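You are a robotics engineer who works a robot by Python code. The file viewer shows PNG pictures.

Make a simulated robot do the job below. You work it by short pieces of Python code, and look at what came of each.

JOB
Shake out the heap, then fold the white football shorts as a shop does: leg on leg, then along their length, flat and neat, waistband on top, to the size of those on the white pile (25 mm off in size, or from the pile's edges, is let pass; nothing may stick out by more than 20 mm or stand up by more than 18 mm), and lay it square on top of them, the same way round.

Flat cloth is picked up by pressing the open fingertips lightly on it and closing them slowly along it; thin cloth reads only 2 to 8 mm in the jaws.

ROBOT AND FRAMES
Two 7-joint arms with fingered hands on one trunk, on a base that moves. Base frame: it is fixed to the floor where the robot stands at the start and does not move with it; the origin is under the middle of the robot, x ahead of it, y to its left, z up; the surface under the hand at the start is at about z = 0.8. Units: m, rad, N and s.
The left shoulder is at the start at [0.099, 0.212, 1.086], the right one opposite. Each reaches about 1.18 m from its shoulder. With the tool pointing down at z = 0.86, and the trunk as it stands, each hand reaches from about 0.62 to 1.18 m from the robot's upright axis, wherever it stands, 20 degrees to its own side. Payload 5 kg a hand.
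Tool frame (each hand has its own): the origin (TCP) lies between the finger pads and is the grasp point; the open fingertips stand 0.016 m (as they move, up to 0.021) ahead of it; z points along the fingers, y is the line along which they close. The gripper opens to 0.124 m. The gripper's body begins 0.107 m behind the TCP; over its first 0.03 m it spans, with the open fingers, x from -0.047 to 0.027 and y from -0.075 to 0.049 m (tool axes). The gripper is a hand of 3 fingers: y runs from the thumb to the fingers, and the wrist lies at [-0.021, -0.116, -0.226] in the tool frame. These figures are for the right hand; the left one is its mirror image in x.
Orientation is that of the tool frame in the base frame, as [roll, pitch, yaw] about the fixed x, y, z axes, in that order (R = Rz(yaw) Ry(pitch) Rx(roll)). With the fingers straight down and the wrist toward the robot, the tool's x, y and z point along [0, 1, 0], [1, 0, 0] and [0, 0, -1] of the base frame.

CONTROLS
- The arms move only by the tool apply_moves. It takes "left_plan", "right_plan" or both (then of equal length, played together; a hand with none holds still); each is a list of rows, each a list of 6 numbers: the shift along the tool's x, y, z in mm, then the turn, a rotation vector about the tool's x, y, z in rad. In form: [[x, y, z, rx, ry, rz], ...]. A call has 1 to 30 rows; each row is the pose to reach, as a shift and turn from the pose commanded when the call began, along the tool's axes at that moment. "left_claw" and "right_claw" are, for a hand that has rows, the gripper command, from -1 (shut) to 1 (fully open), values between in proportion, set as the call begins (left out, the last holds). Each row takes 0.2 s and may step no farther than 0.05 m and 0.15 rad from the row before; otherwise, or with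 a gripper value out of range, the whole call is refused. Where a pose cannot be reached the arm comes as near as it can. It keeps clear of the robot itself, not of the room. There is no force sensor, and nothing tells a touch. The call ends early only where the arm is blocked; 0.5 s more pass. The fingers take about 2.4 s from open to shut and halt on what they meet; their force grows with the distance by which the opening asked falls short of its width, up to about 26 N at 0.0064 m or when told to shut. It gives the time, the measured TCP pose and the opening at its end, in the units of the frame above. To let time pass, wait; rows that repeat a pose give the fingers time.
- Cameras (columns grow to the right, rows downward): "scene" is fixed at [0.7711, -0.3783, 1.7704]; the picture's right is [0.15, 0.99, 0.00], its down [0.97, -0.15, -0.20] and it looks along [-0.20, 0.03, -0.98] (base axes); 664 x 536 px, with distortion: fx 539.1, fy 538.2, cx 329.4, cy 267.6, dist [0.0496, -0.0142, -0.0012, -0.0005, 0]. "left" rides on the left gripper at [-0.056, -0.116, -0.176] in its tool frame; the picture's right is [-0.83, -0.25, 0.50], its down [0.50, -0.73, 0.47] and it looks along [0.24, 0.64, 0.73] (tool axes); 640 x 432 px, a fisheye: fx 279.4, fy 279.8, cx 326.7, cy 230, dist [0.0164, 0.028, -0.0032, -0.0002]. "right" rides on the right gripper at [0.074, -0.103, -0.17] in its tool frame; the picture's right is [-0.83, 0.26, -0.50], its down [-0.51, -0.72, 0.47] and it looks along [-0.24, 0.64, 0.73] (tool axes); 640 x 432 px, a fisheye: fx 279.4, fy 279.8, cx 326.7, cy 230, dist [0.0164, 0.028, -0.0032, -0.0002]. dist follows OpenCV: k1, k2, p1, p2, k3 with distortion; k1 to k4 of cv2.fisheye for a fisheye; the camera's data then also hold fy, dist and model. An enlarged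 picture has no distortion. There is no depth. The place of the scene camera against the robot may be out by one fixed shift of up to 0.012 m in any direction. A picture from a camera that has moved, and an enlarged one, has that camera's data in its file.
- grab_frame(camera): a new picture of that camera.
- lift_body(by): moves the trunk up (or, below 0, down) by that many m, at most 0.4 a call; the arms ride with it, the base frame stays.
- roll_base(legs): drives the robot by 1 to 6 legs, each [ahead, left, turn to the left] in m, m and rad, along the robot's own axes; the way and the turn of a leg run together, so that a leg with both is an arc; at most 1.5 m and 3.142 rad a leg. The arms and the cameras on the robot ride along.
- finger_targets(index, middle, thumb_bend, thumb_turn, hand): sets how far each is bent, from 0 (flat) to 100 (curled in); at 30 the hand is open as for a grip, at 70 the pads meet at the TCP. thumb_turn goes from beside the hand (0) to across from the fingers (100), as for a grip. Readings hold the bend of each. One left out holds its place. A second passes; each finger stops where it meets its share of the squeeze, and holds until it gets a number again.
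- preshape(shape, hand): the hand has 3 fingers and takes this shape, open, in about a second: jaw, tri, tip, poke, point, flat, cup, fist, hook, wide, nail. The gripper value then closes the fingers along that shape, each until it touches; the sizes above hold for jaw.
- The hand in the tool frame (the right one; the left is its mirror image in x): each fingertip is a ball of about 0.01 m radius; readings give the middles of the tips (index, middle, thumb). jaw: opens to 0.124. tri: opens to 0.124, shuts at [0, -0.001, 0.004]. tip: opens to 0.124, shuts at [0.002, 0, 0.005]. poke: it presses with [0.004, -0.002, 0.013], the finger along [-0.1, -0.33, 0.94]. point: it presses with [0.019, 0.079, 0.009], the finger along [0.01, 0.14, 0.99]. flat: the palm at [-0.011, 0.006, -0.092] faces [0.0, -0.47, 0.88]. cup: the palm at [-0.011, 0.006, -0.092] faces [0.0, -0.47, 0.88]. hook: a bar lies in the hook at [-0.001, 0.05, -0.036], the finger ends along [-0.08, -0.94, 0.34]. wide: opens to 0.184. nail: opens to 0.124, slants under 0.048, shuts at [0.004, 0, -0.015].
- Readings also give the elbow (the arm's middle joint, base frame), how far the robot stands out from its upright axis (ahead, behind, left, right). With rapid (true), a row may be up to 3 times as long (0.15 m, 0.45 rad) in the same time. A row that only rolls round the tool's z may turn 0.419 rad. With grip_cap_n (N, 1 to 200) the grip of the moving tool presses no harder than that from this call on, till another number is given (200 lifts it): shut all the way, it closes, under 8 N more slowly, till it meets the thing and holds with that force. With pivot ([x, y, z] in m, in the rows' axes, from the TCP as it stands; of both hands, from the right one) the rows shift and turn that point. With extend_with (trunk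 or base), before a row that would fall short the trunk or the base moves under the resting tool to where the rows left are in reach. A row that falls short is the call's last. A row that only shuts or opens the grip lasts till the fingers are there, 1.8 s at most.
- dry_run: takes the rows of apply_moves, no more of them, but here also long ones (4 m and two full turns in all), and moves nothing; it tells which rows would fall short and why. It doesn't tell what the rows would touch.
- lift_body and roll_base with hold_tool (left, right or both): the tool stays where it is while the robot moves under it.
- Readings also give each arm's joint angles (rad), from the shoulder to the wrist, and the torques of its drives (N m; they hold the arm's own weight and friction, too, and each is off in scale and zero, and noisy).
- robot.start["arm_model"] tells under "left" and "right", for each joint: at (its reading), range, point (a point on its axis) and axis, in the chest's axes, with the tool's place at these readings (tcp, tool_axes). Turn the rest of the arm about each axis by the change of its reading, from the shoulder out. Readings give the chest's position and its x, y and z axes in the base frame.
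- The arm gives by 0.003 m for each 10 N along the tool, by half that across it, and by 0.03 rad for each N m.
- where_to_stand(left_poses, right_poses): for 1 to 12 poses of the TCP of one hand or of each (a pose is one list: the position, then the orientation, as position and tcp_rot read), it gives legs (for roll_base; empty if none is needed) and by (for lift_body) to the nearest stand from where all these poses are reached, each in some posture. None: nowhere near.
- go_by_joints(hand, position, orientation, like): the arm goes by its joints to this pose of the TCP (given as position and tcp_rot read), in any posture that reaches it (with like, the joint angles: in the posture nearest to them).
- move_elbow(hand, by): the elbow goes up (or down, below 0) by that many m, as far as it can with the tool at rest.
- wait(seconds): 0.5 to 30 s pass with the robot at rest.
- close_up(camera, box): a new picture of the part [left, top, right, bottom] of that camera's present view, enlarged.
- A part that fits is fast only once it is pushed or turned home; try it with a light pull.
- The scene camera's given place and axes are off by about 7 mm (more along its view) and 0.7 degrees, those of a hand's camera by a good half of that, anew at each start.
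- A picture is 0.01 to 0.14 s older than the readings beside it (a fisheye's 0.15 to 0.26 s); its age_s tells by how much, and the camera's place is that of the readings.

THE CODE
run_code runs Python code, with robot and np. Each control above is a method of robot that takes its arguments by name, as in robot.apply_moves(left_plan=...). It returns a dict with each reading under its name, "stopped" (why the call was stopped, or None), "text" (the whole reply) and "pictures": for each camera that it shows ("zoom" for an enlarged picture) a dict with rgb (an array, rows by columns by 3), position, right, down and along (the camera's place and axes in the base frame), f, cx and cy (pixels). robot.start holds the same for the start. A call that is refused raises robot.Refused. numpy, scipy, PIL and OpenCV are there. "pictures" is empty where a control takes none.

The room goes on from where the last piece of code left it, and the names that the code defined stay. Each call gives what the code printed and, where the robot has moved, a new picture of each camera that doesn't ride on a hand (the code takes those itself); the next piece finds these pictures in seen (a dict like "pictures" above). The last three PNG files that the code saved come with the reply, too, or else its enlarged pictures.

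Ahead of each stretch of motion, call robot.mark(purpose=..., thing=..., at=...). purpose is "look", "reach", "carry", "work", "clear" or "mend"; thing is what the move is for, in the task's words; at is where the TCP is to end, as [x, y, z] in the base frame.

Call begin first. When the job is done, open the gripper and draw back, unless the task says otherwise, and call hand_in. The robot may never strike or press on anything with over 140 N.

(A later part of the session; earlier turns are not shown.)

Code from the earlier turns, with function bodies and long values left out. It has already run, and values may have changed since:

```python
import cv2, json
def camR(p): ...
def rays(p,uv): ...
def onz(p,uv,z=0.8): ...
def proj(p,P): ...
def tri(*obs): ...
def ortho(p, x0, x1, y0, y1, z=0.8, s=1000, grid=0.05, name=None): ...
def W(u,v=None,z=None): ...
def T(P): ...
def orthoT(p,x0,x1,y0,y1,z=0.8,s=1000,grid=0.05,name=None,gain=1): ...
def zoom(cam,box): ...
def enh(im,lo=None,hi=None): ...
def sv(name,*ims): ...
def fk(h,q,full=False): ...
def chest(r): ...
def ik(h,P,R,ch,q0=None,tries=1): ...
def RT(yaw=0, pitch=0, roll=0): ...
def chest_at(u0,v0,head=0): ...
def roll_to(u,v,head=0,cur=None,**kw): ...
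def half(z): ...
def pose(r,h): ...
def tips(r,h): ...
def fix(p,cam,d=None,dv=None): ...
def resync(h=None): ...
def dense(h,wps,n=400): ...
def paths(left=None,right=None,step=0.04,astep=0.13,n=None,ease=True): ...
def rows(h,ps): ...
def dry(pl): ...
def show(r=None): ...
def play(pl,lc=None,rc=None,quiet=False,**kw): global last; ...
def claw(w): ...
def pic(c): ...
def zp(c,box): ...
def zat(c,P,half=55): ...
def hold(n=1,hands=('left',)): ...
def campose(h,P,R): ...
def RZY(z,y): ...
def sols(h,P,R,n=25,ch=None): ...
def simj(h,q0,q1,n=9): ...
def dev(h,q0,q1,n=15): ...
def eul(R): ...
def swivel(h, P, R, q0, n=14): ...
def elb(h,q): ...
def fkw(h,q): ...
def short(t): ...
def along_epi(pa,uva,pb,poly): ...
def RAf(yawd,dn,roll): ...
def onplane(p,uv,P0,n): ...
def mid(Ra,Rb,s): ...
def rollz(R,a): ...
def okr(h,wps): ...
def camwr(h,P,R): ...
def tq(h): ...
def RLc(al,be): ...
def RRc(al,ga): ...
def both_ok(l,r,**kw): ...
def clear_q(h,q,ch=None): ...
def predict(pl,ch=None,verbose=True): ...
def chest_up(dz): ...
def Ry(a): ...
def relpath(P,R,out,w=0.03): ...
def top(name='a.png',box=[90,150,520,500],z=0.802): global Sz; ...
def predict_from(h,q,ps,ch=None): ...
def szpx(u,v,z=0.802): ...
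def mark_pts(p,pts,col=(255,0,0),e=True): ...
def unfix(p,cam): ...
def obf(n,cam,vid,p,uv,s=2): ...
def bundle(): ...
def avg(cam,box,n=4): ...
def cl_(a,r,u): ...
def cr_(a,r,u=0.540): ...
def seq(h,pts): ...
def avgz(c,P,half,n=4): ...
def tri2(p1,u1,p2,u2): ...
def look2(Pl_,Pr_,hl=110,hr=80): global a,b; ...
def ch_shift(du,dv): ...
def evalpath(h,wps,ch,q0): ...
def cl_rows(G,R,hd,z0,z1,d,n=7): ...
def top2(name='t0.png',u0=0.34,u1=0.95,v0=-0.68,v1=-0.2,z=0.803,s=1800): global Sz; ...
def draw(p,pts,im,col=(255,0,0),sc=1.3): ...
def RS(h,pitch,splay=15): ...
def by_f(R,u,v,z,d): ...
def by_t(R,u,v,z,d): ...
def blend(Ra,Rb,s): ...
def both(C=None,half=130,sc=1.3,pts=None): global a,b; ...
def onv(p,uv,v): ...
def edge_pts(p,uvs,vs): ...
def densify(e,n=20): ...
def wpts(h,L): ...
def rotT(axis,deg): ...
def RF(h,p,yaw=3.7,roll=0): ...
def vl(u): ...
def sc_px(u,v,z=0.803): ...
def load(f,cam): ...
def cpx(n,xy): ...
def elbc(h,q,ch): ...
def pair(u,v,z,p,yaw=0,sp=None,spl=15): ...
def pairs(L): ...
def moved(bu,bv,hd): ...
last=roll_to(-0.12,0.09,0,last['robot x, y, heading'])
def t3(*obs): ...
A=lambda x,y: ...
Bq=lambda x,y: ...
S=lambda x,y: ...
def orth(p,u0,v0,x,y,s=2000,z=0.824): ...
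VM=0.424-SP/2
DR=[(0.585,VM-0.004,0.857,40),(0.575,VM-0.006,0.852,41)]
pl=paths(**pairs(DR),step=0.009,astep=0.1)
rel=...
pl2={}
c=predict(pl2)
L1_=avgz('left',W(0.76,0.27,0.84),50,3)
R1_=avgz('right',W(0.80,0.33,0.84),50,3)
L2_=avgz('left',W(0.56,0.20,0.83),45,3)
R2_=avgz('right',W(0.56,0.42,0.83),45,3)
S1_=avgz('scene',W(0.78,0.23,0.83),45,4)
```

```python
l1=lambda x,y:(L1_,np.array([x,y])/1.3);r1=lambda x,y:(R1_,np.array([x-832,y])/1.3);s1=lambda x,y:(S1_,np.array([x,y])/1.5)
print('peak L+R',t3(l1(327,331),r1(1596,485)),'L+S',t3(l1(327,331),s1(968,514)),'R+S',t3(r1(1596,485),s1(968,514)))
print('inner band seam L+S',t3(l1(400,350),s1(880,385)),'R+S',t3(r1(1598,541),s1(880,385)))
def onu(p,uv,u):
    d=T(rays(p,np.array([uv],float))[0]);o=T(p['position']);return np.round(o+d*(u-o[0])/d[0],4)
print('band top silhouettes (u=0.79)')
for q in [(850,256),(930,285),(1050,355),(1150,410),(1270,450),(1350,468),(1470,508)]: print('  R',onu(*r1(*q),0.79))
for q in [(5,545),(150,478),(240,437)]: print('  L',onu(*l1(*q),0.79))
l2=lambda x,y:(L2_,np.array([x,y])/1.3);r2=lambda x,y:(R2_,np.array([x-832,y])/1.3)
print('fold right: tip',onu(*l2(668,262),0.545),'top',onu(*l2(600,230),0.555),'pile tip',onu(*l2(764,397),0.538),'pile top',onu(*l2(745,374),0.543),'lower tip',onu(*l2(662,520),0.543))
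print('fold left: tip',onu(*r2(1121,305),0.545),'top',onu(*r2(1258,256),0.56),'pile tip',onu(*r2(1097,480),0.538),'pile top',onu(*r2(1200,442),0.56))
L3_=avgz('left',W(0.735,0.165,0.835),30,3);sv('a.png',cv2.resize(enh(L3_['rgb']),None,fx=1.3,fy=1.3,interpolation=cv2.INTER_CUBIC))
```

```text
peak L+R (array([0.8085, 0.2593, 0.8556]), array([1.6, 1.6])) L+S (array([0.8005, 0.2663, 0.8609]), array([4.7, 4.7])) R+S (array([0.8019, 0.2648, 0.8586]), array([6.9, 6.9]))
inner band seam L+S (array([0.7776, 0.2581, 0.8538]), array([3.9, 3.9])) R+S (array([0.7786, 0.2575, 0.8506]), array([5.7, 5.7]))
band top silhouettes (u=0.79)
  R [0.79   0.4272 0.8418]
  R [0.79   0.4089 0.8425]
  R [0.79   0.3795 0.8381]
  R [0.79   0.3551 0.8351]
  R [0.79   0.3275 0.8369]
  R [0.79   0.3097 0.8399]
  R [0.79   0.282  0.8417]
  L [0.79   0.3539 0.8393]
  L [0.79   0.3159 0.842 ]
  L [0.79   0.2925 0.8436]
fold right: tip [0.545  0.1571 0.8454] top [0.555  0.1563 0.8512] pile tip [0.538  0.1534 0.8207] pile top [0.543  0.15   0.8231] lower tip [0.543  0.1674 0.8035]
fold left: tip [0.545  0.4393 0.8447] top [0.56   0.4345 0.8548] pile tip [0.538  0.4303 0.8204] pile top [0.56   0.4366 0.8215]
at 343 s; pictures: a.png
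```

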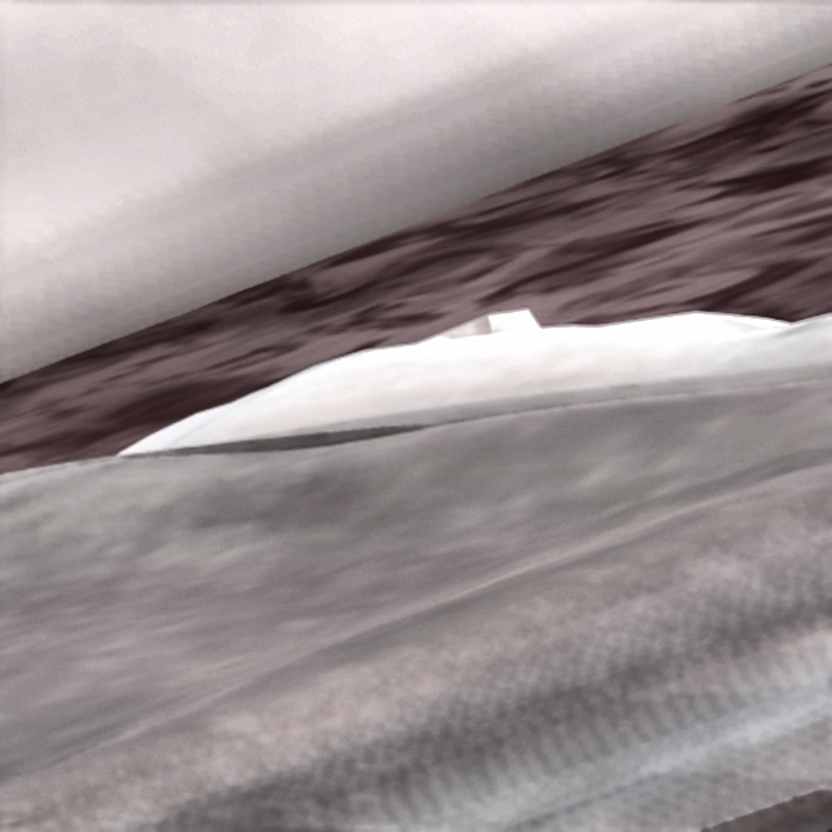

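```python
l3=lambda x,y:(L3_,np.array([x,y])/1.3)
print('kink',t3(l3(492,314),s1(262,131)),t3(l3(528,310),s1(268,95)))
for q in [(125,452),(200,413),(330,360),(440,338),(600,326),(700,312),(790,322)]:
    print(q,[onu(*l3(*q),u).tolist() for u in (0.735,0.70,0.66)])
```

```text
kink (array([0.7302, 0.152 , 0.8494]), array([5., 5.])) (array([0.723 , 0.1525, 0.8499]), array([6., 6.]))
(125, 452) [[0.735, 0.2024, 0.8465], [0.7, 0.2199, 0.8538], [0.66, 0.24, 0.8623]]
(200, 413) [[0.735, 0.1898, 0.848], [0.7, 0.2084, 0.8553], [0.66, 0.2297, 0.8636]]
(330, 360) [[0.735, 0.1687, 0.8486], [0.7, 0.189, 0.8558], [0.66, 0.2123, 0.864]]
(440, 338) [[0.735, 0.1518, 0.8457], [0.7, 0.1735, 0.8531], [0.66, 0.1984, 0.8616]]
(600, 326) [[0.735, 0.1279, 0.8385], [0.7, 0.1517, 0.8466], [0.66, 0.1788, 0.8558]]
(700, 312) [[0.735, 0.1128, 0.835], [0.7, 0.1378, 0.8434], [0.66, 0.1664, 0.8529]]
(790, 322) [[0.735, 0.0999, 0.8285], [0.7, 0.126, 0.8374], [0.66, 0.1558, 0.8475]]
at 343 s; pictures: none, as the robot has not moved
```

```python
FV={'left':0.414,'right':0.186};D=0.06
wp={h:[by_f(RS(h,26,10),0.548,FV[h],0.897,D),by_f(RS(h,8,3),0.557,FV[h],0.878,D),by_f(RS(h,4,2),0.557,FV[h],0.862,D),by_f(RS(h,4,2),0.557,FV[h],0.848,D)] for h in FV}
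pl=paths(left=wp['left'],right=wp['right'],step=0.016,astep=0.125);dry(pl);c=predict(pl)
print([np.round(T(P+R@[0,-0.03,0.004])[[0,2]],3).tolist() for P,R in pl['left']])
if min(c.values())>0.05:
    robot.mark(purpose='work',thing='folded white football shorts',at=wp['right'][-1][0].tolist())
    play(pl);tq('left');tq('right');print(np.round(T(tips(last,'left')),4),np.round(T(tips(last,'right')),4))
    both(W(0.58,0.30,0.83),170)
```

```text
11 rows: every row is in reach
left fingertips at the last pose, as now bent (base frame): [[0.614, 0.31, 0.849], [0.618, 0.335, 0.848], [0.555, 0.329, 0.846]]
right fingertips at the last pose, as now bent (base frame): [[0.58, 0.103, 0.849], [0.576, 0.079, 0.848], [0.519, 0.104, 0.845]]
left min clearance 0.171 at row 1 ik err 0.000 [ 1.02  1.25 -0.76  2.2   0.67 -1.08  0.98] elbow [0.07 0.75 1.08]
right min clearance 0.124 at row 11 ik err 0.000 [ 1.43  0.37 -1.26  2.04  0.33 -1.71  1.35] elbow [ 0.33 -0.27  0.96]
[[0.489, 0.858], [0.49, 0.863], [0.492, 0.867], [0.493, 0.871], [0.494, 0.873], [0.496, 0.873], [0.497, 0.873], [0.497, 0.872], [0.497, 0.87], [0.497, 0.86], [0.497, 0.845]]
left uvz [0.5265 0.4142 0.8525] cmd err mm [-0.3  0.   1.6] deg 0.4 w 0.0422 [57.0, 57.0, 56.0, 100.0] q [1.0, 1.25, -0.74, 2.197, 0.667, -1.075, 0.977] elb [0.07 0.74 1.08]
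right uvz [0.5252 0.1872 0.8521] cmd err mm [-1.5  1.3  1.2] deg 0.2 w 0.0406 [57.0, 57.0, 57.0, 100.0] q [1.433, 0.37, -1.262, 2.046, 0.335, -1.714, 1.347] elb [ 0.33 -0.27  0.96]
t 345.9 stopped None chest [-0.059  0.088  1.231]
[17.06, 21.7, 16.21, 6.68, -0.98, 0.67, -0.1] [[-0.0087, 0.0297, 0.0049], [0.0165, 0.029, 0.0053], [0.0002, -0.0316, 0.0029]] [57.0, 57.0, 56.0, 100.0] [0.5265 0.4142 0.8525]
[34.35, -2.35, 14.26, 6.92, -1.06, 0.5, 0.4] [[0.0085, 0.0302, 0.0052], [-0.0165, 0.0307, 0.0046], [-0.0001, -0.0312, 0.0042]] [57.0, 57.0, 57.0, 100.0] [0.5252 0.1872 0.8521]
[[0.5564 0.4053 0.8502]
 [0.5558 0.4305 0.8487]
 [0.4952 0.4143 0.8472]] [[0.5557 0.1959 0.8493]
 [0.5562 0.1709 0.849 ]
 [0.4944 0.1872 0.8458]]
at 347 s; pictures: scene, a.png
```

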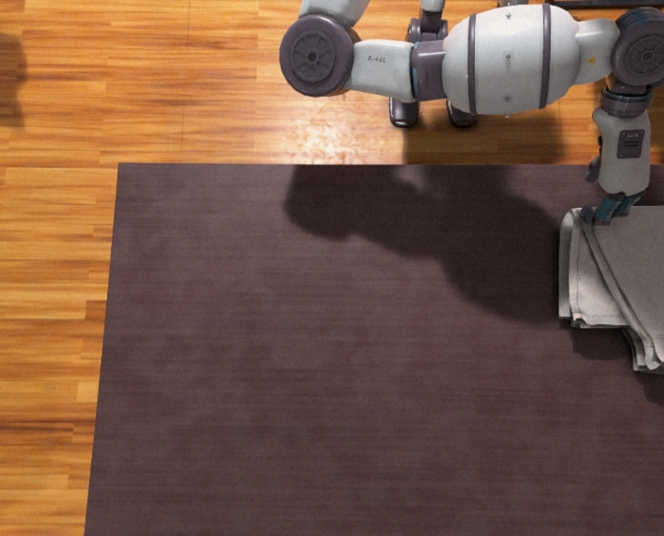

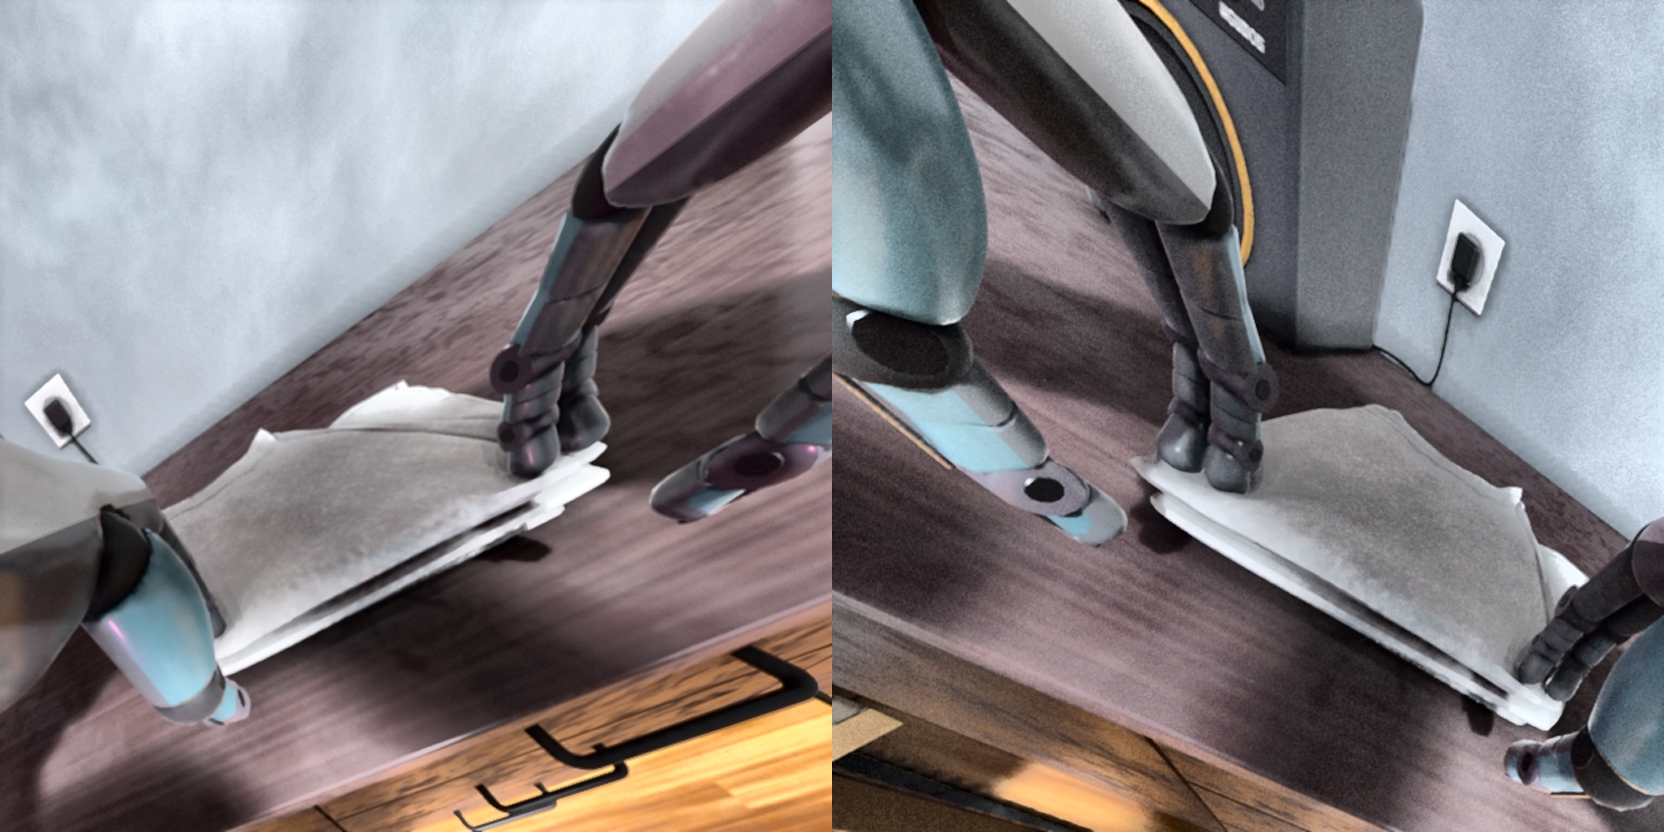

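```python
pl={h:[by_f(RS(h,4,2),0.557,FV[h],z,D) for z in (0.8455,0.845,0.845,0.852,0.868)] for h in FV}
play(pl,quiet=True)
RPl=RT(-12,0);RPr=RT(22,0)
pl=paths(left=[(W(0.56,0.416,0.925),RS('left',2,4)),(W(0.62,0.42,0.95),RT(-8,-4))],right=[(W(0.56,0.195,0.925),RS('right',2,4)),(W(0.62,0.215,0.95),RT(12,-4))],step=0.03)
dry(pl);c=predict(pl)
if min(c.values())>0.05:
    robot.mark(purpose='reach',thing='folded white football shorts (waistband)',at=W(0.795,0.31,0.85).tolist())
    play(pl,rc=claw(0.012),lc=claw(0.045))
    Lp=pic('left');Rp=pic('right')
    sv('a.png',cv2.resize(enh(Lp['rgb']),None,fx=1.3,fy=1.3,interpolation=cv2.INTER_CUBIC),cv2.resize(enh(Rp['rgb']),None,fx=1.3,fy=1.3,interpolation=cv2.INTER_CUBIC))
    sv('c.png',enh(orthoT(Lp,0.50,0.86,0.10,0.49,z=0.835,s=2100,grid=0.02)),enh(orthoT(Rp,0.50,0.86,0.10,0.49,z=0.835,s=2100,grid=0.02)))
```

```text
6 rows: every row is in reach
left fingertips at the last pose, as now bent (base frame): [[0.704, 0.298, 0.942], [0.712, 0.321, 0.943], [0.649, 0.324, 0.949]]
right fingertips at the last pose, as now bent (base frame): [[0.675, 0.123, 0.943], [0.676, 0.099, 0.943], [0.615, 0.112, 0.949]]
left min clearance 0.245 at row 1 ik err 0.000 [ 1.35  1.05 -0.74  1.92  1.01 -1.35  0.55] elbow [0.17 0.7  1.07]
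right min clearance 0.131 at row 1 ik err 0.000 [ 1.62  0.26 -1.12  1.76  0.67 -1.65  0.98] elbow [ 0.39 -0.22  1.03]
left uvz [0.6209 0.4205 0.9501] cmd err mm [0.9 0.5 0.1] deg 0.0 w 0.0459 [56.0, 56.0, 55.0, 100.0] q [1.356, 1.058, -0.75, 1.922, 1.016, -1.346, 0.548] elb [0.17 0.7  1.07]
right uvz [0.6202 0.2153 0.9501] cmd err mm [0.2 0.3 0.1] deg 0.1 w 0.0109 [66.0, 66.0, 67.0, 100.0] q [1.63, 0.269, -1.124, 1.759, 0.677, -1.644, 0.991] elb [ 0.39 -0.22  1.04]
t 352.3 stopped None chest [-0.058  0.088  1.231]
at 352 s; pictures: scene, a.png, c.png
```

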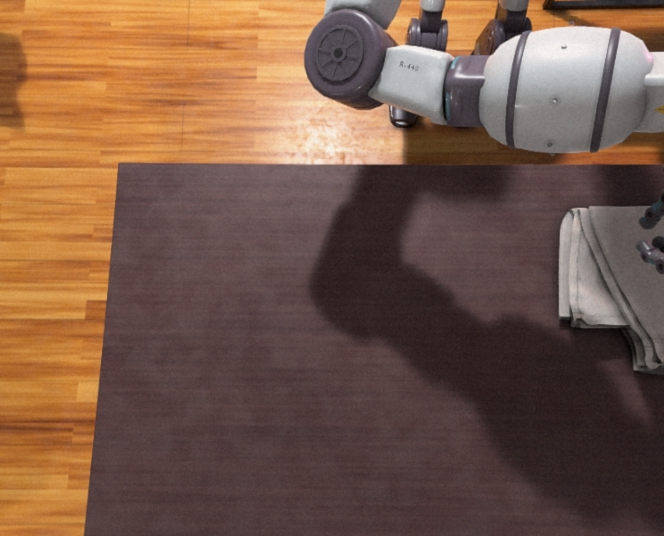

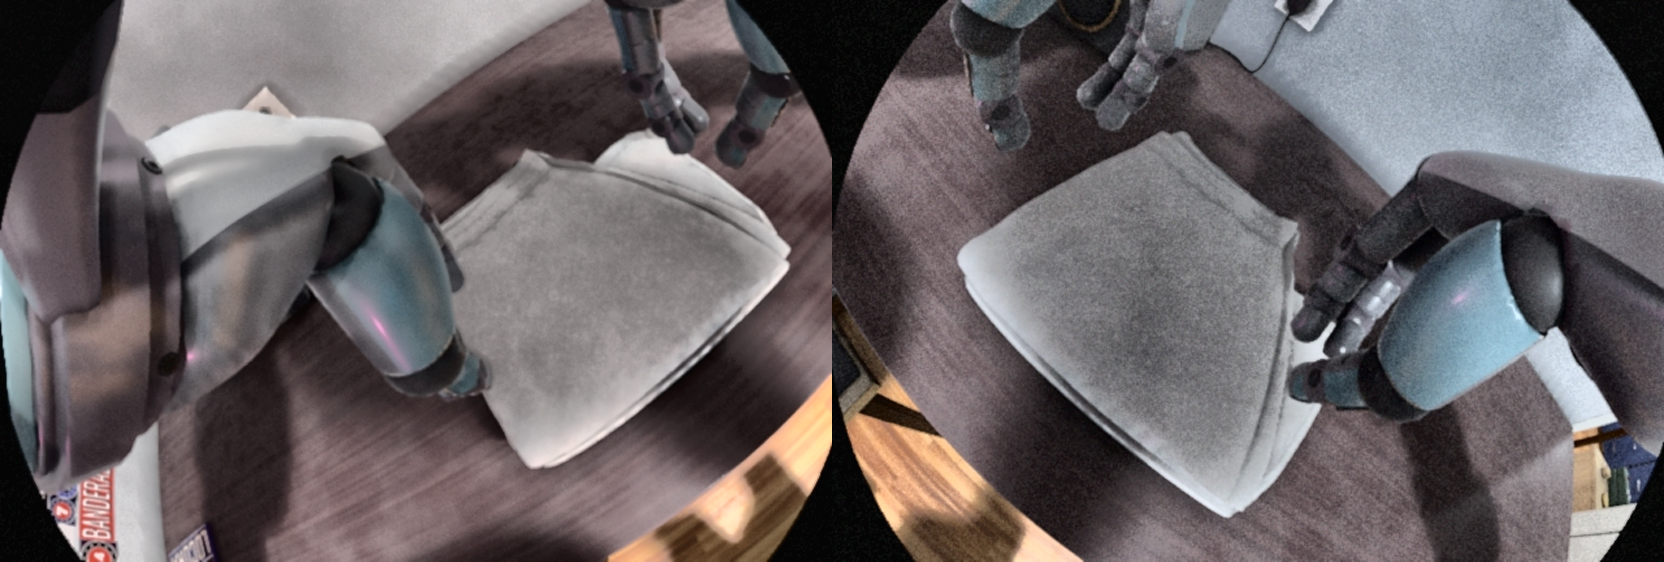

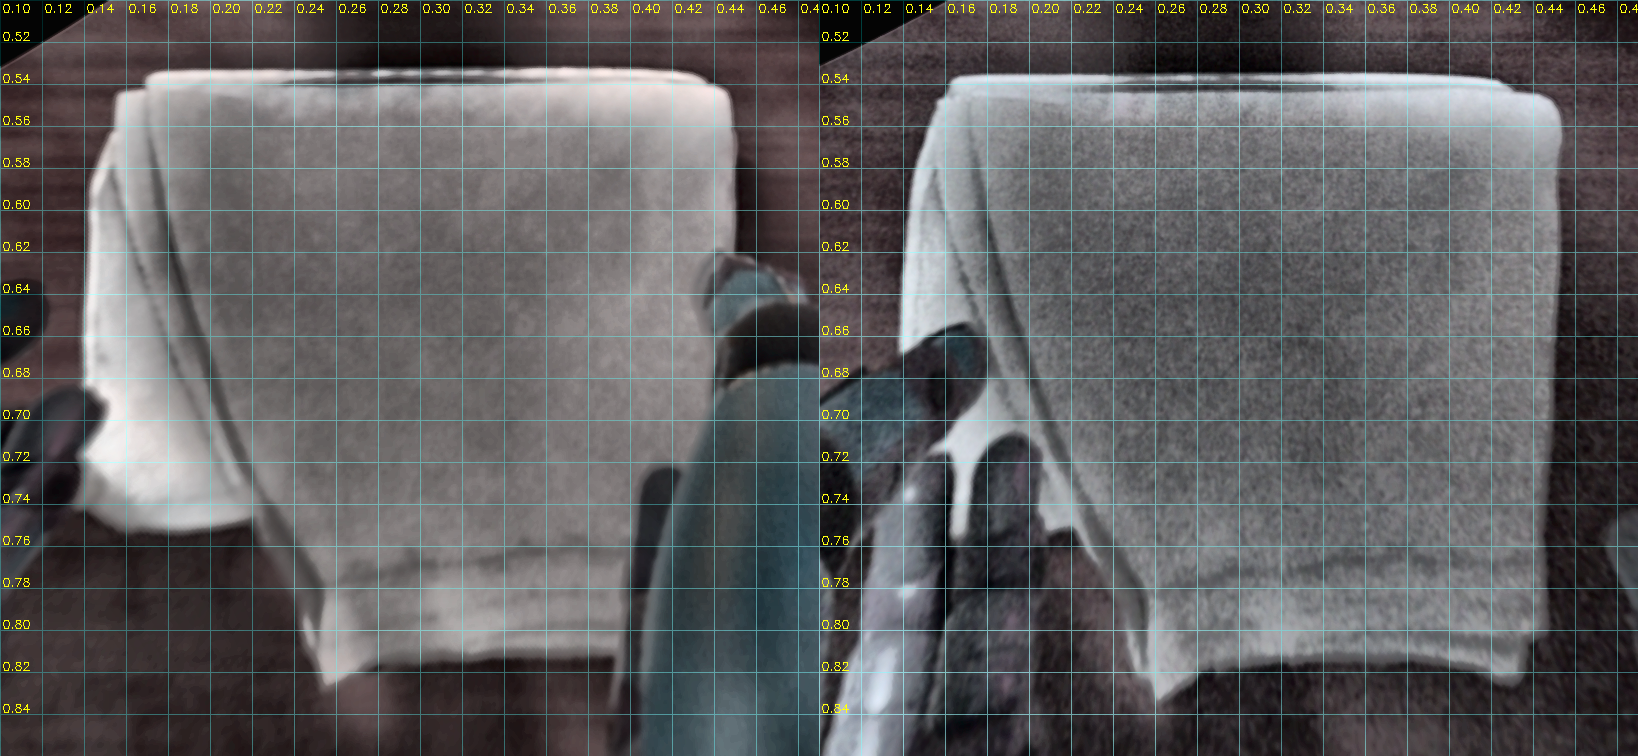

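```python
R1_=avgz('right',W(0.80,0.345,0.84),75,3);L1_=avgz('left',W(0.77,0.23,0.84),65,3)
sv('a.png',cv2.resize(enh(L1_['rgb']),None,fx=1.3,fy=1.3,interpolation=cv2.INTER_CUBIC),cv2.resize(enh(R1_['rgb']),None,fx=1.3,fy=1.3,interpolation=cv2.INTER_CUBIC))
L2_=avgz('left',W(0.555,0.18,0.835),35,3);R2_=avgz('right',W(0.555,0.43,0.835),35,3)
sv('b.png',cv2.resize(enh(L2_['rgb']),None,fx=1.3,fy=1.3,interpolation=cv2.INTER_CUBIC),cv2.resize(enh(R2_['rgb']),None,fx=1.3,fy=1.3,interpolation=cv2.INTER_CUBIC))
L3_=avgz('left',W(0.555,0.43,0.835),35,3);R3_=avgz('right',W(0.555,0.18,0.835),35,3)
sv('c.png',cv2.resize(enh(R3_['rgb']),None,fx=1.3,fy=1.3,interpolation=cv2.INTER_CUBIC),cv2.resize(enh(L3_['rgb']),None,fx=1.3,fy=1.3,interpolation=cv2.INTER_CUBIC))
```

```text
at 352 s; pictures: a.png, b.png, c.png
```

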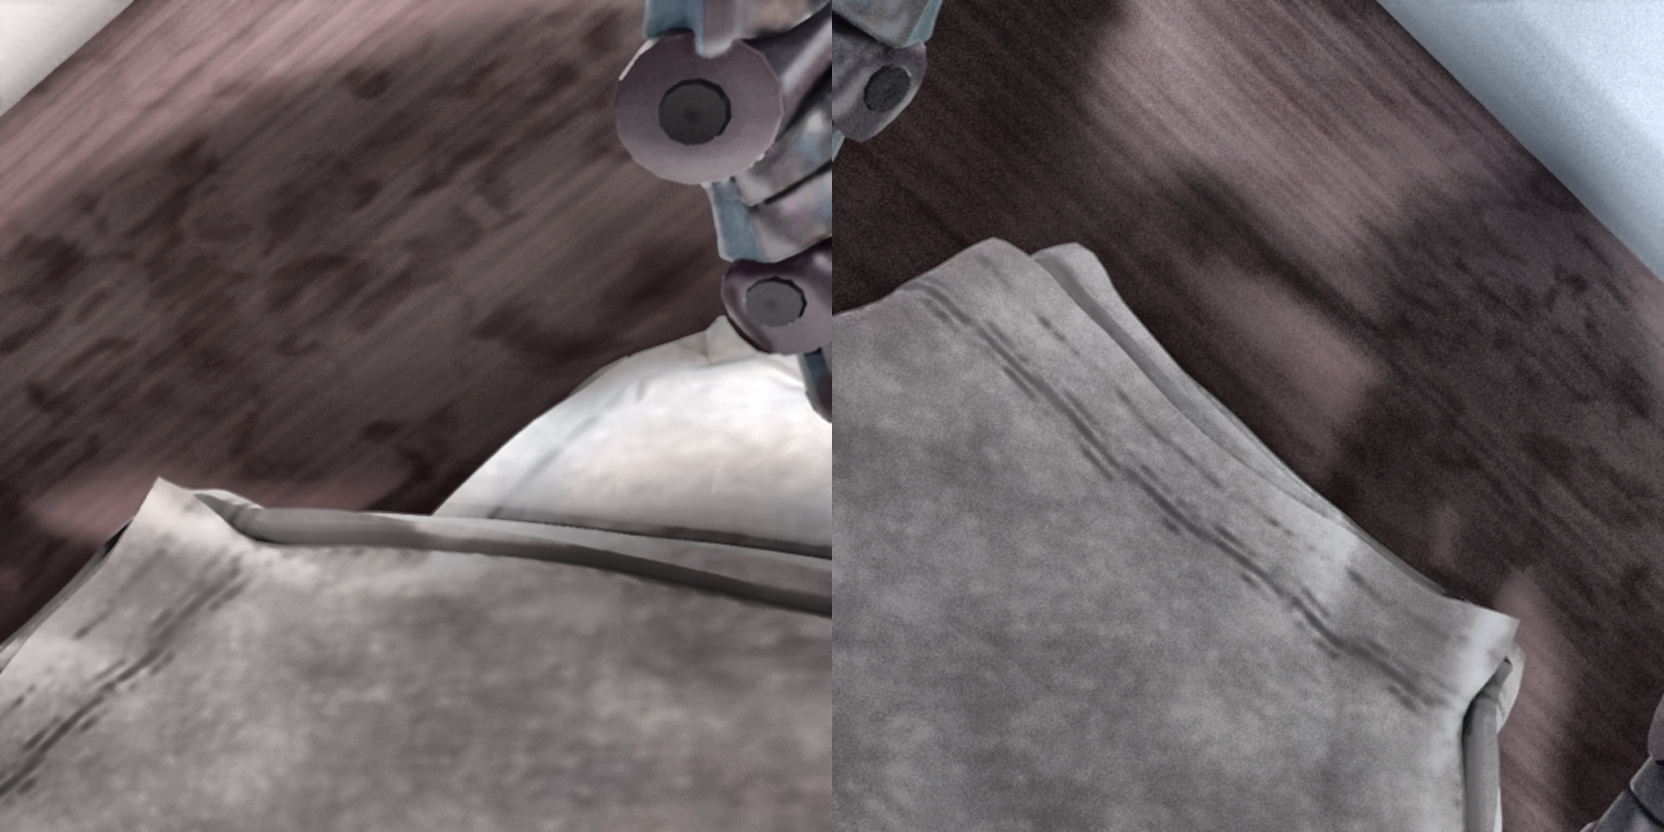

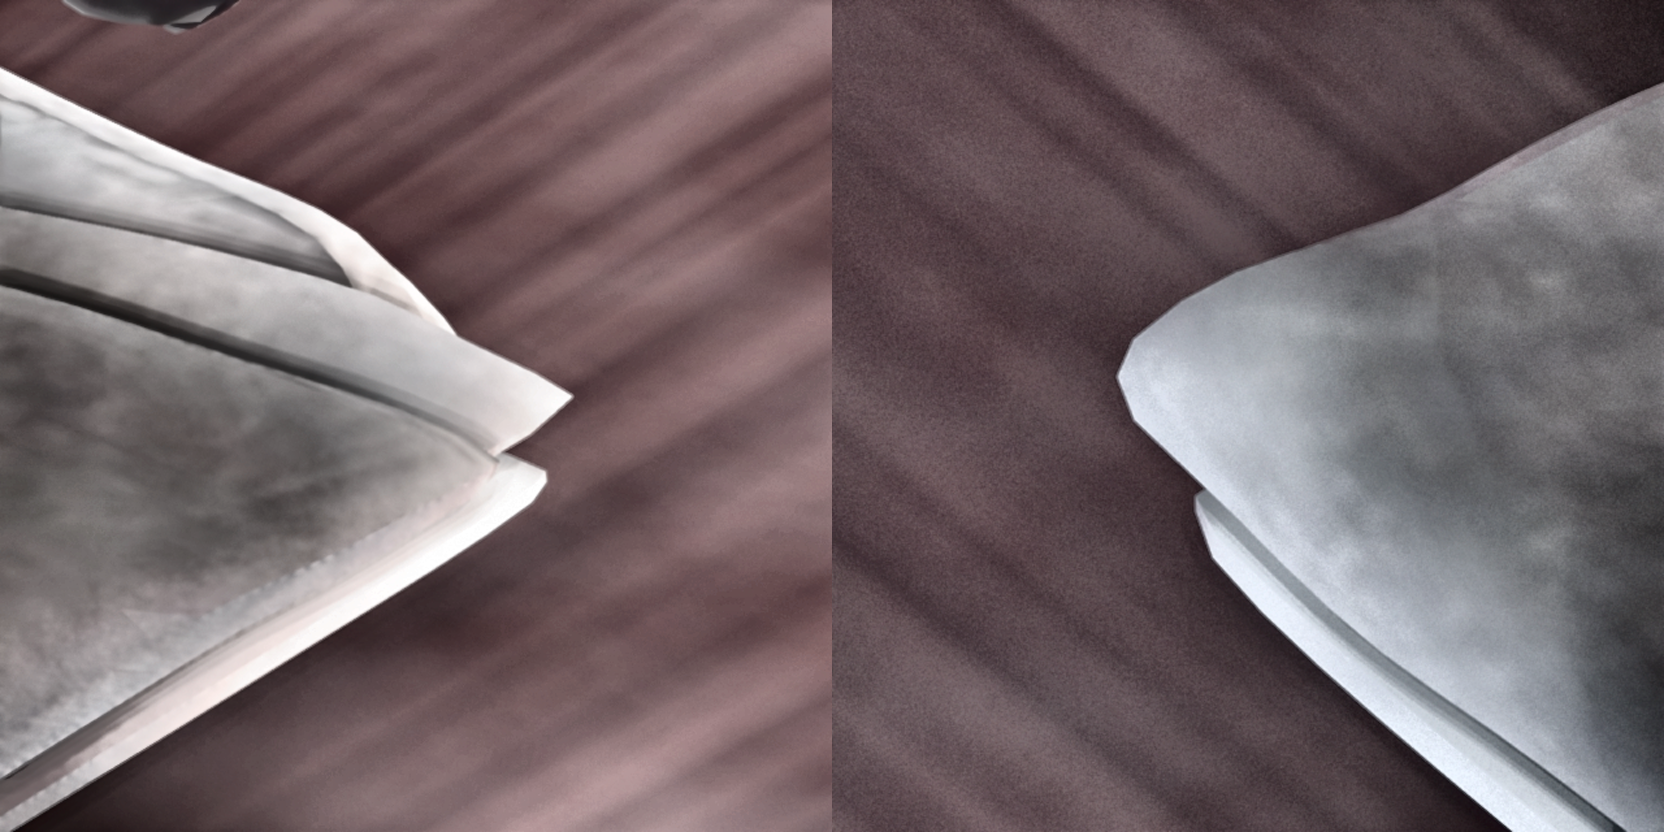

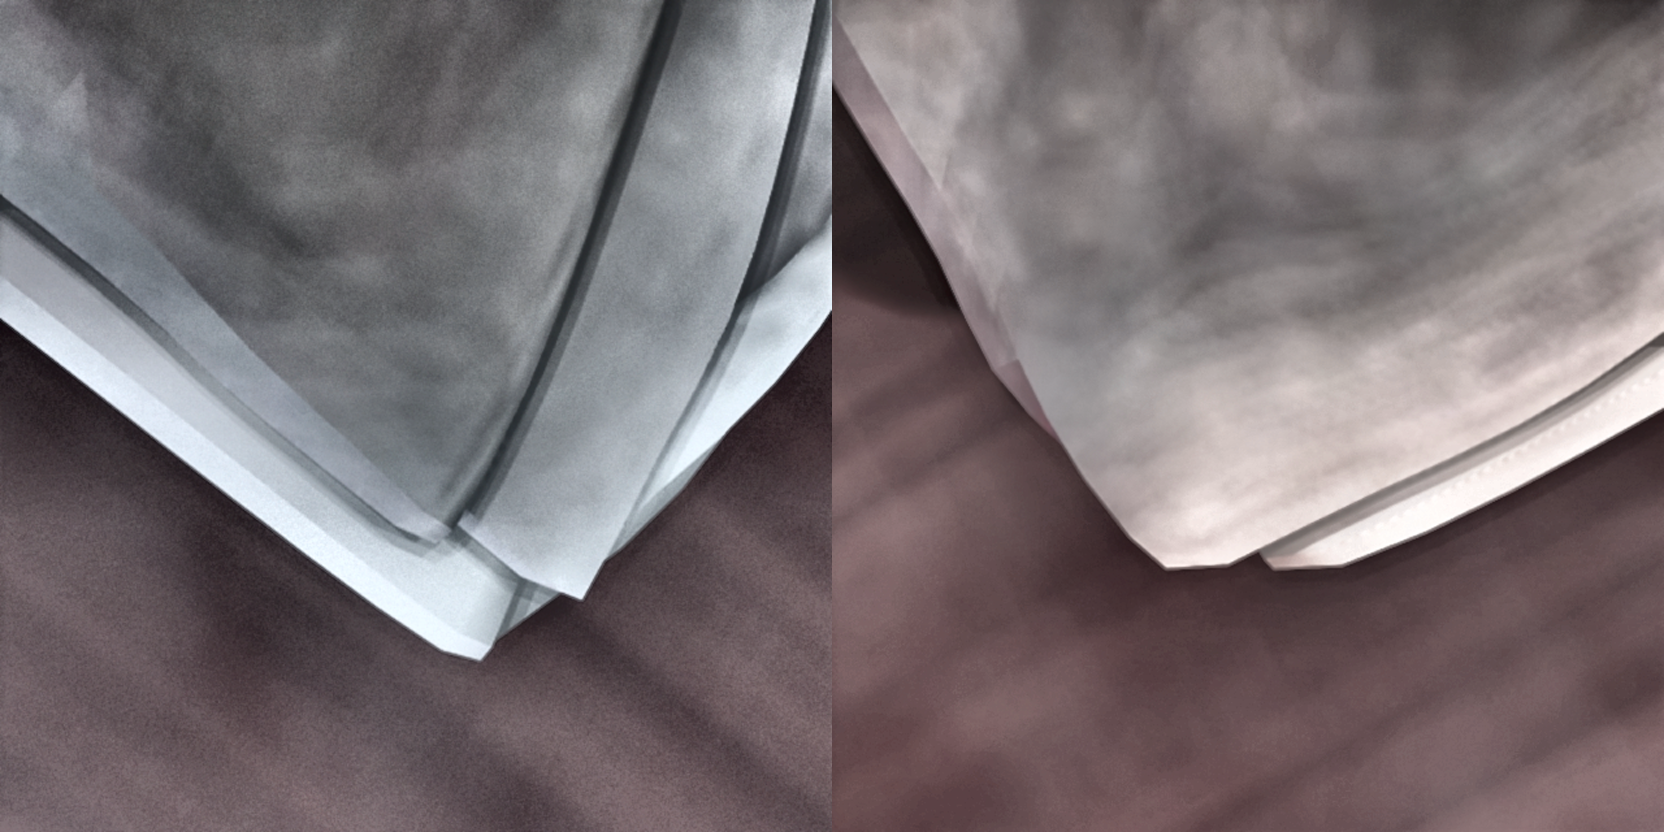

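```python
o=lambda p,x,y:(p,np.array([x%832,y])/1.3)
print('fold right',t3(o(L2_,573,397),o(R3_,582,600)),'outer ply',t3(o(L2_,497,459),o(R3_,452,527)),'pile',t3(o(L2_,547,477),o(R3_,482,660)))
print('fold left',t3(o(R2_,1118,377),o(L3_,1166,569)),'pile',t3(o(R2_,1195,497),o(L3_,1274,568)))
print('waist peak',t3(o(L1_,159,477),o(R1_,1519,620)),'band seam end',t3(o(L1_,255,540),o(R1_,1463,722)))
print('waist left',onu(*o(R1_,993,238),0.792),onu(*o(R1_,1076,243),0.812))
```

```text
fold right (array([0.5458, 0.1561, 0.8349]), array([1.9, 1.9])) outer ply (array([0.5435, 0.1728, 0.8374]), array([1.7, 1.7])) pile (array([0.5399, 0.1522, 0.8113]), array([1.4, 1.4]))
fold left (array([0.5445, 0.4439, 0.8401]), array([2.2, 2.2])) pile (array([0.542 , 0.4373, 0.8214]), array([2.6, 2.6]))
waist peak (array([0.8098, 0.2609, 0.8521]), array([1.8, 1.8])) band seam end (array([0.7766, 0.2538, 0.8391]), array([1.4, 1.4]))
waist left [0.792  0.4399 0.8412] [0.812  0.4266 0.8433]
at 352 s; pictures: none, as the robot has not moved
```

```python
RPl=RS('left',0,15);RPr=RT(20,0)
pl=paths(left=[(W(0.72,0.395,0.915),RS('left',0,13)),(W(0.752,0.385,0.875),RPl),(W(0.752,0.385,0.850),RPl)],right=[(W(0.745,0.27,0.92),RT(18,-1)),(W(0.788,0.296,0.88),RPr),(W(0.788,0.296,0.853),RPr)],step=0.022)
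st={'right':[(W(0.788+0.002*s,0.296-0.066*s,0.847),RPr) for s in np.linspace(0,1,8)]}
dry(pl);c=predict(pl)
if min(c.values())>0.05:
    robot.mark(purpose='work',thing='folded white football shorts (waistband)',at=st['right'][-1][0].tolist())
    play(pl);tq('left');print(np.round(T(tips(last,'left')),4))
    play({'right':st['right'][:5]});tq('right');print(np.round(T(tips(last,'right')),4))
    both(W(0.78,0.30,0.84),110)
```

```text
14 rows: every row is in reach
left fingertips at the last pose, as now bent (base frame): [[0.834, 0.244, 0.848], [0.837, 0.268, 0.841], [0.771, 0.264, 0.847]]
right fingertips at the last pose, as now bent (base frame): [[0.838, 0.177, 0.848], [0.843, 0.154, 0.848], [0.808, 0.163, 0.849]]
left min clearance 0.145 at row 14 ik err 0.000 [ 1.31  0.82 -0.74  1.53  0.97 -1.06  0.57] elbow [0.23 0.63 1.  ]
right min clearance 0.159 at row 14 ik err 0.000 [ 1.66  0.02 -1.18  1.09  0.65 -1.16  0.65] elbow [ 0.4  -0.1   1.04]
left uvz [0.7522 0.3853 0.853 ] cmd err mm [0.2 0.3 3. ] deg 0.3 w 0.0459 [56.0, 56.0, 55.0, 100.0] q [1.307, 0.815, -0.737, 1.529, 0.969, -1.068, 0.557] elb [0.23 0.63 1.  ]
right uvz [0.7868 0.2965 0.8528] cmd err mm [-1.2  0.5 -0.2] deg 0.3 w 0.0109 [66.0, 66.0, 67.0, 100.0] q [1.655, 0.016, -1.169, 1.084, 0.642, -1.168, 0.653] elb [ 0.4  -0.1   1.04]
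t 355.5 stopped None chest [-0.059  0.088  1.232]
[31.26, 13.12, 15.44, 8.61, -0.76, 0.77, -0.22] [[-0.0097, 0.0321, 0.005], [0.0164, 0.0318, 0.0038], [-0.0017, -0.0328, 0.0025]] [56.0, 56.0, 55.0, 100.0] [0.7522 0.3853 0.853 ]
[[0.7843 0.3745 0.8507]
 [0.7841 0.4001 0.8451]
 [0.7194 0.3832 0.851 ]]
left uvz [0.7525 0.384  0.8531] cmd err mm [ 0.5 -1.   3.1] deg 0.3 w 0.0453 [56.0, 55.0, 55.0, 100.0] q [1.309, 0.815, -0.737, 1.531, 0.969, -1.068, 0.559] elb [0.23 0.63 1.  ]
right uvz [0.788  0.2604 0.848 ] cmd err mm [-1.1  2.1  1. ] deg 0.2 w 0.0109 [66.0, 66.0, 67.0, 100.0] q [1.644, 0.089, -1.171, 1.15, 0.665, -1.161, 0.639] elb [ 0.4  -0.14  1.04]
t 357.1 stopped None chest [-0.059  0.088  1.231]
[46.12, -1.53, 13.58, 5.58, -0.83, -0.04, 0.13] [[0.0085, 0.0148, 0.0047], [-0.0163, 0.016, 0.0046], [0.0016, -0.0154, 0.0038]] [66.0, 66.0, 67.0, 100.0] [0.788  0.2604 0.848 ]
[[0.799  0.2734 0.8433]
 [0.8086 0.2506 0.8434]
 [0.773  0.2566 0.8442]]
at 357 s; pictures: scene, a.png
```

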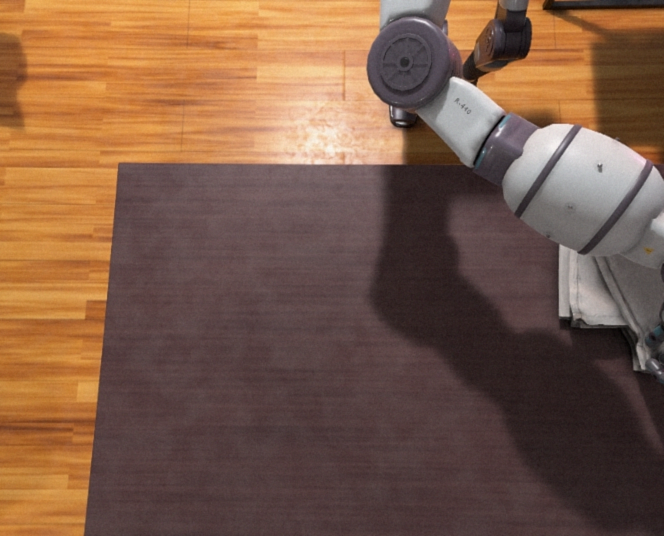

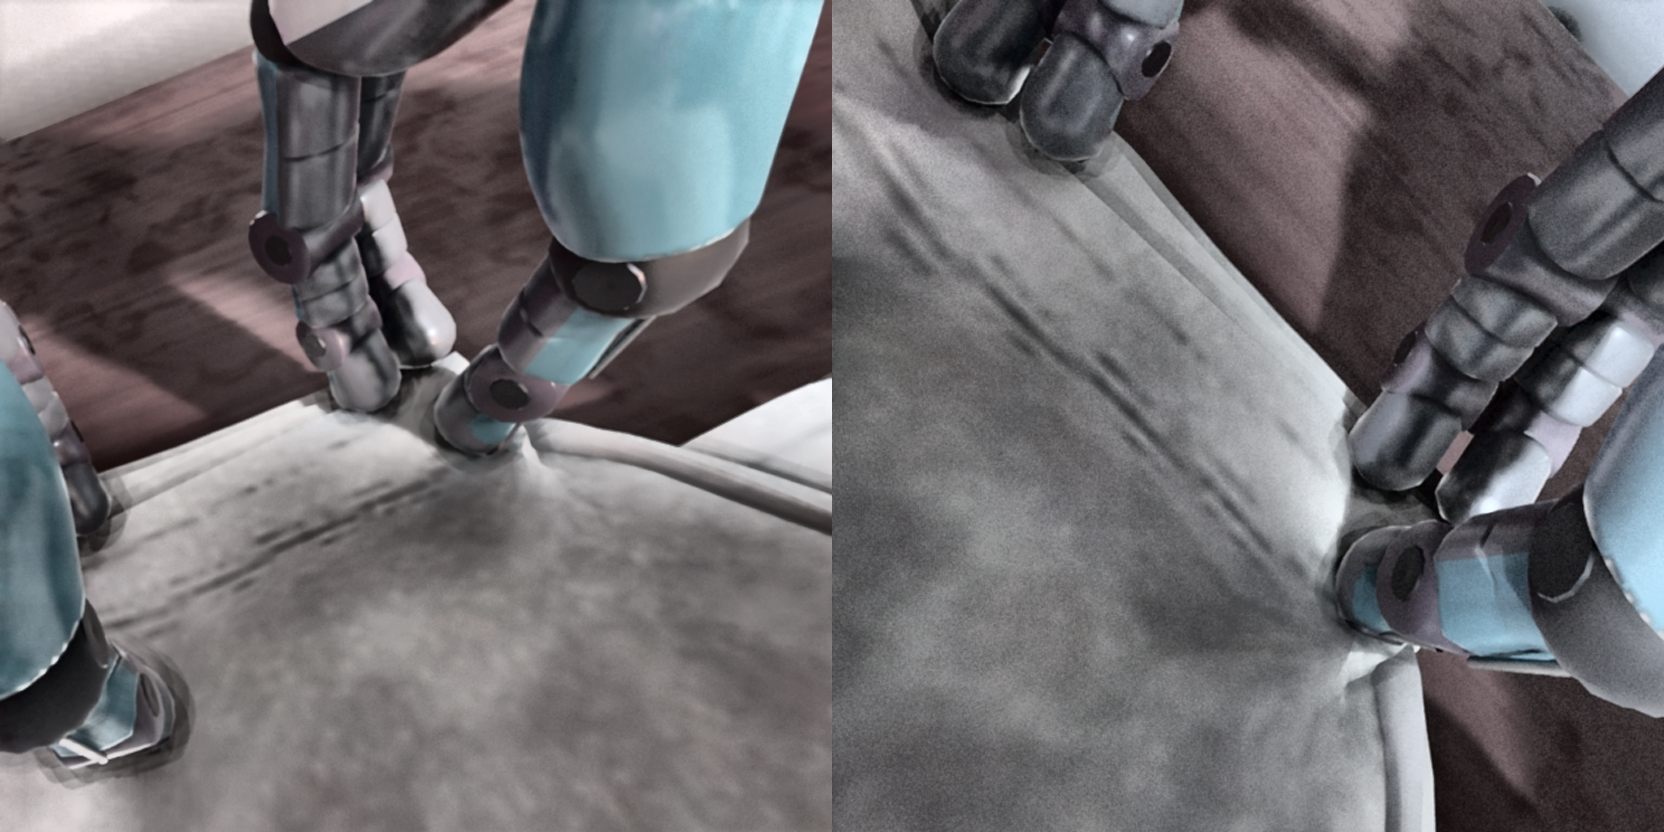

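```python
L=[(W(0.790,0.250,0.8468),RPr),(W(0.790,0.241,0.8468),RPr),(W(0.790,0.232,0.847),RPr),(W(0.790,0.223,0.849),RPr),(W(0.788,0.214,0.858),RPr),(W(0.778,0.207,0.874),RPr),(W(0.758,0.203,0.884),RPr),(W(0.735,0.200,0.884),RPr),(W(0.720,0.198,0.876),RPr)]
pl={'right':L};dry(pl);c=predict(pl)
if min(c.values())>0.05:
    play(pl)
    R1_=avgz('right',W(0.79,0.27,0.84),60,3);L1_=avgz('left',W(0.77,0.23,0.84),75,3)
    sv('a.png',cv2.resize(enh(L1_['rgb']),None,fx=1.3,fy=1.3,interpolation=cv2.INTER_CUBIC),cv2.resize(enh(R1_['rgb']),None,fx=1.3,fy=1.3,interpolation=cv2.INTER_CUBIC))
    S1_=avgz('scene',W(0.78,0.23,0.83),45,4);sv('c.png',cv2.resize(enh(S1_['rgb']),None,fx=1.5,fy=1.5,interpolation=cv2.INTER_CUBIC))
```

```text
9 rows: every row is in reach
right fingertips at the last pose, as now bent (base frame): [[0.755, 0.091, 0.871], [0.761, 0.068, 0.871], [0.726, 0.079, 0.872]]
right min clearance 0.155 at row 1 ik err 0.000 [ 1.6   0.28 -1.15  1.5   0.67 -1.3   0.73] elbow [ 0.38 -0.23  1.02]
left uvz [0.7526 0.3851 0.8527] cmd err mm [0.6 0.1 2.7] deg 0.2 w 0.0443 [56.0, 55.0, 57.0, 100.0] q [1.307, 0.815, -0.737, 1.531, 0.967, -1.068, 0.56] elb [0.23 0.63 1.  ]
right uvz [0.7192 0.1981 0.8759] cmd err mm [-0.8  0.1 -0.1] deg 0.3 w 0.0121 [66.0, 66.0, 66.0, 100.0] q [1.592, 0.279, -1.147, 1.51, 0.658, -1.302, 0.726] elb [ 0.38 -0.23  1.02]
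t 359.4 stopped None chest [-0.059  0.088  1.231]
at 359 s; pictures: scene, a.png, c.png
```

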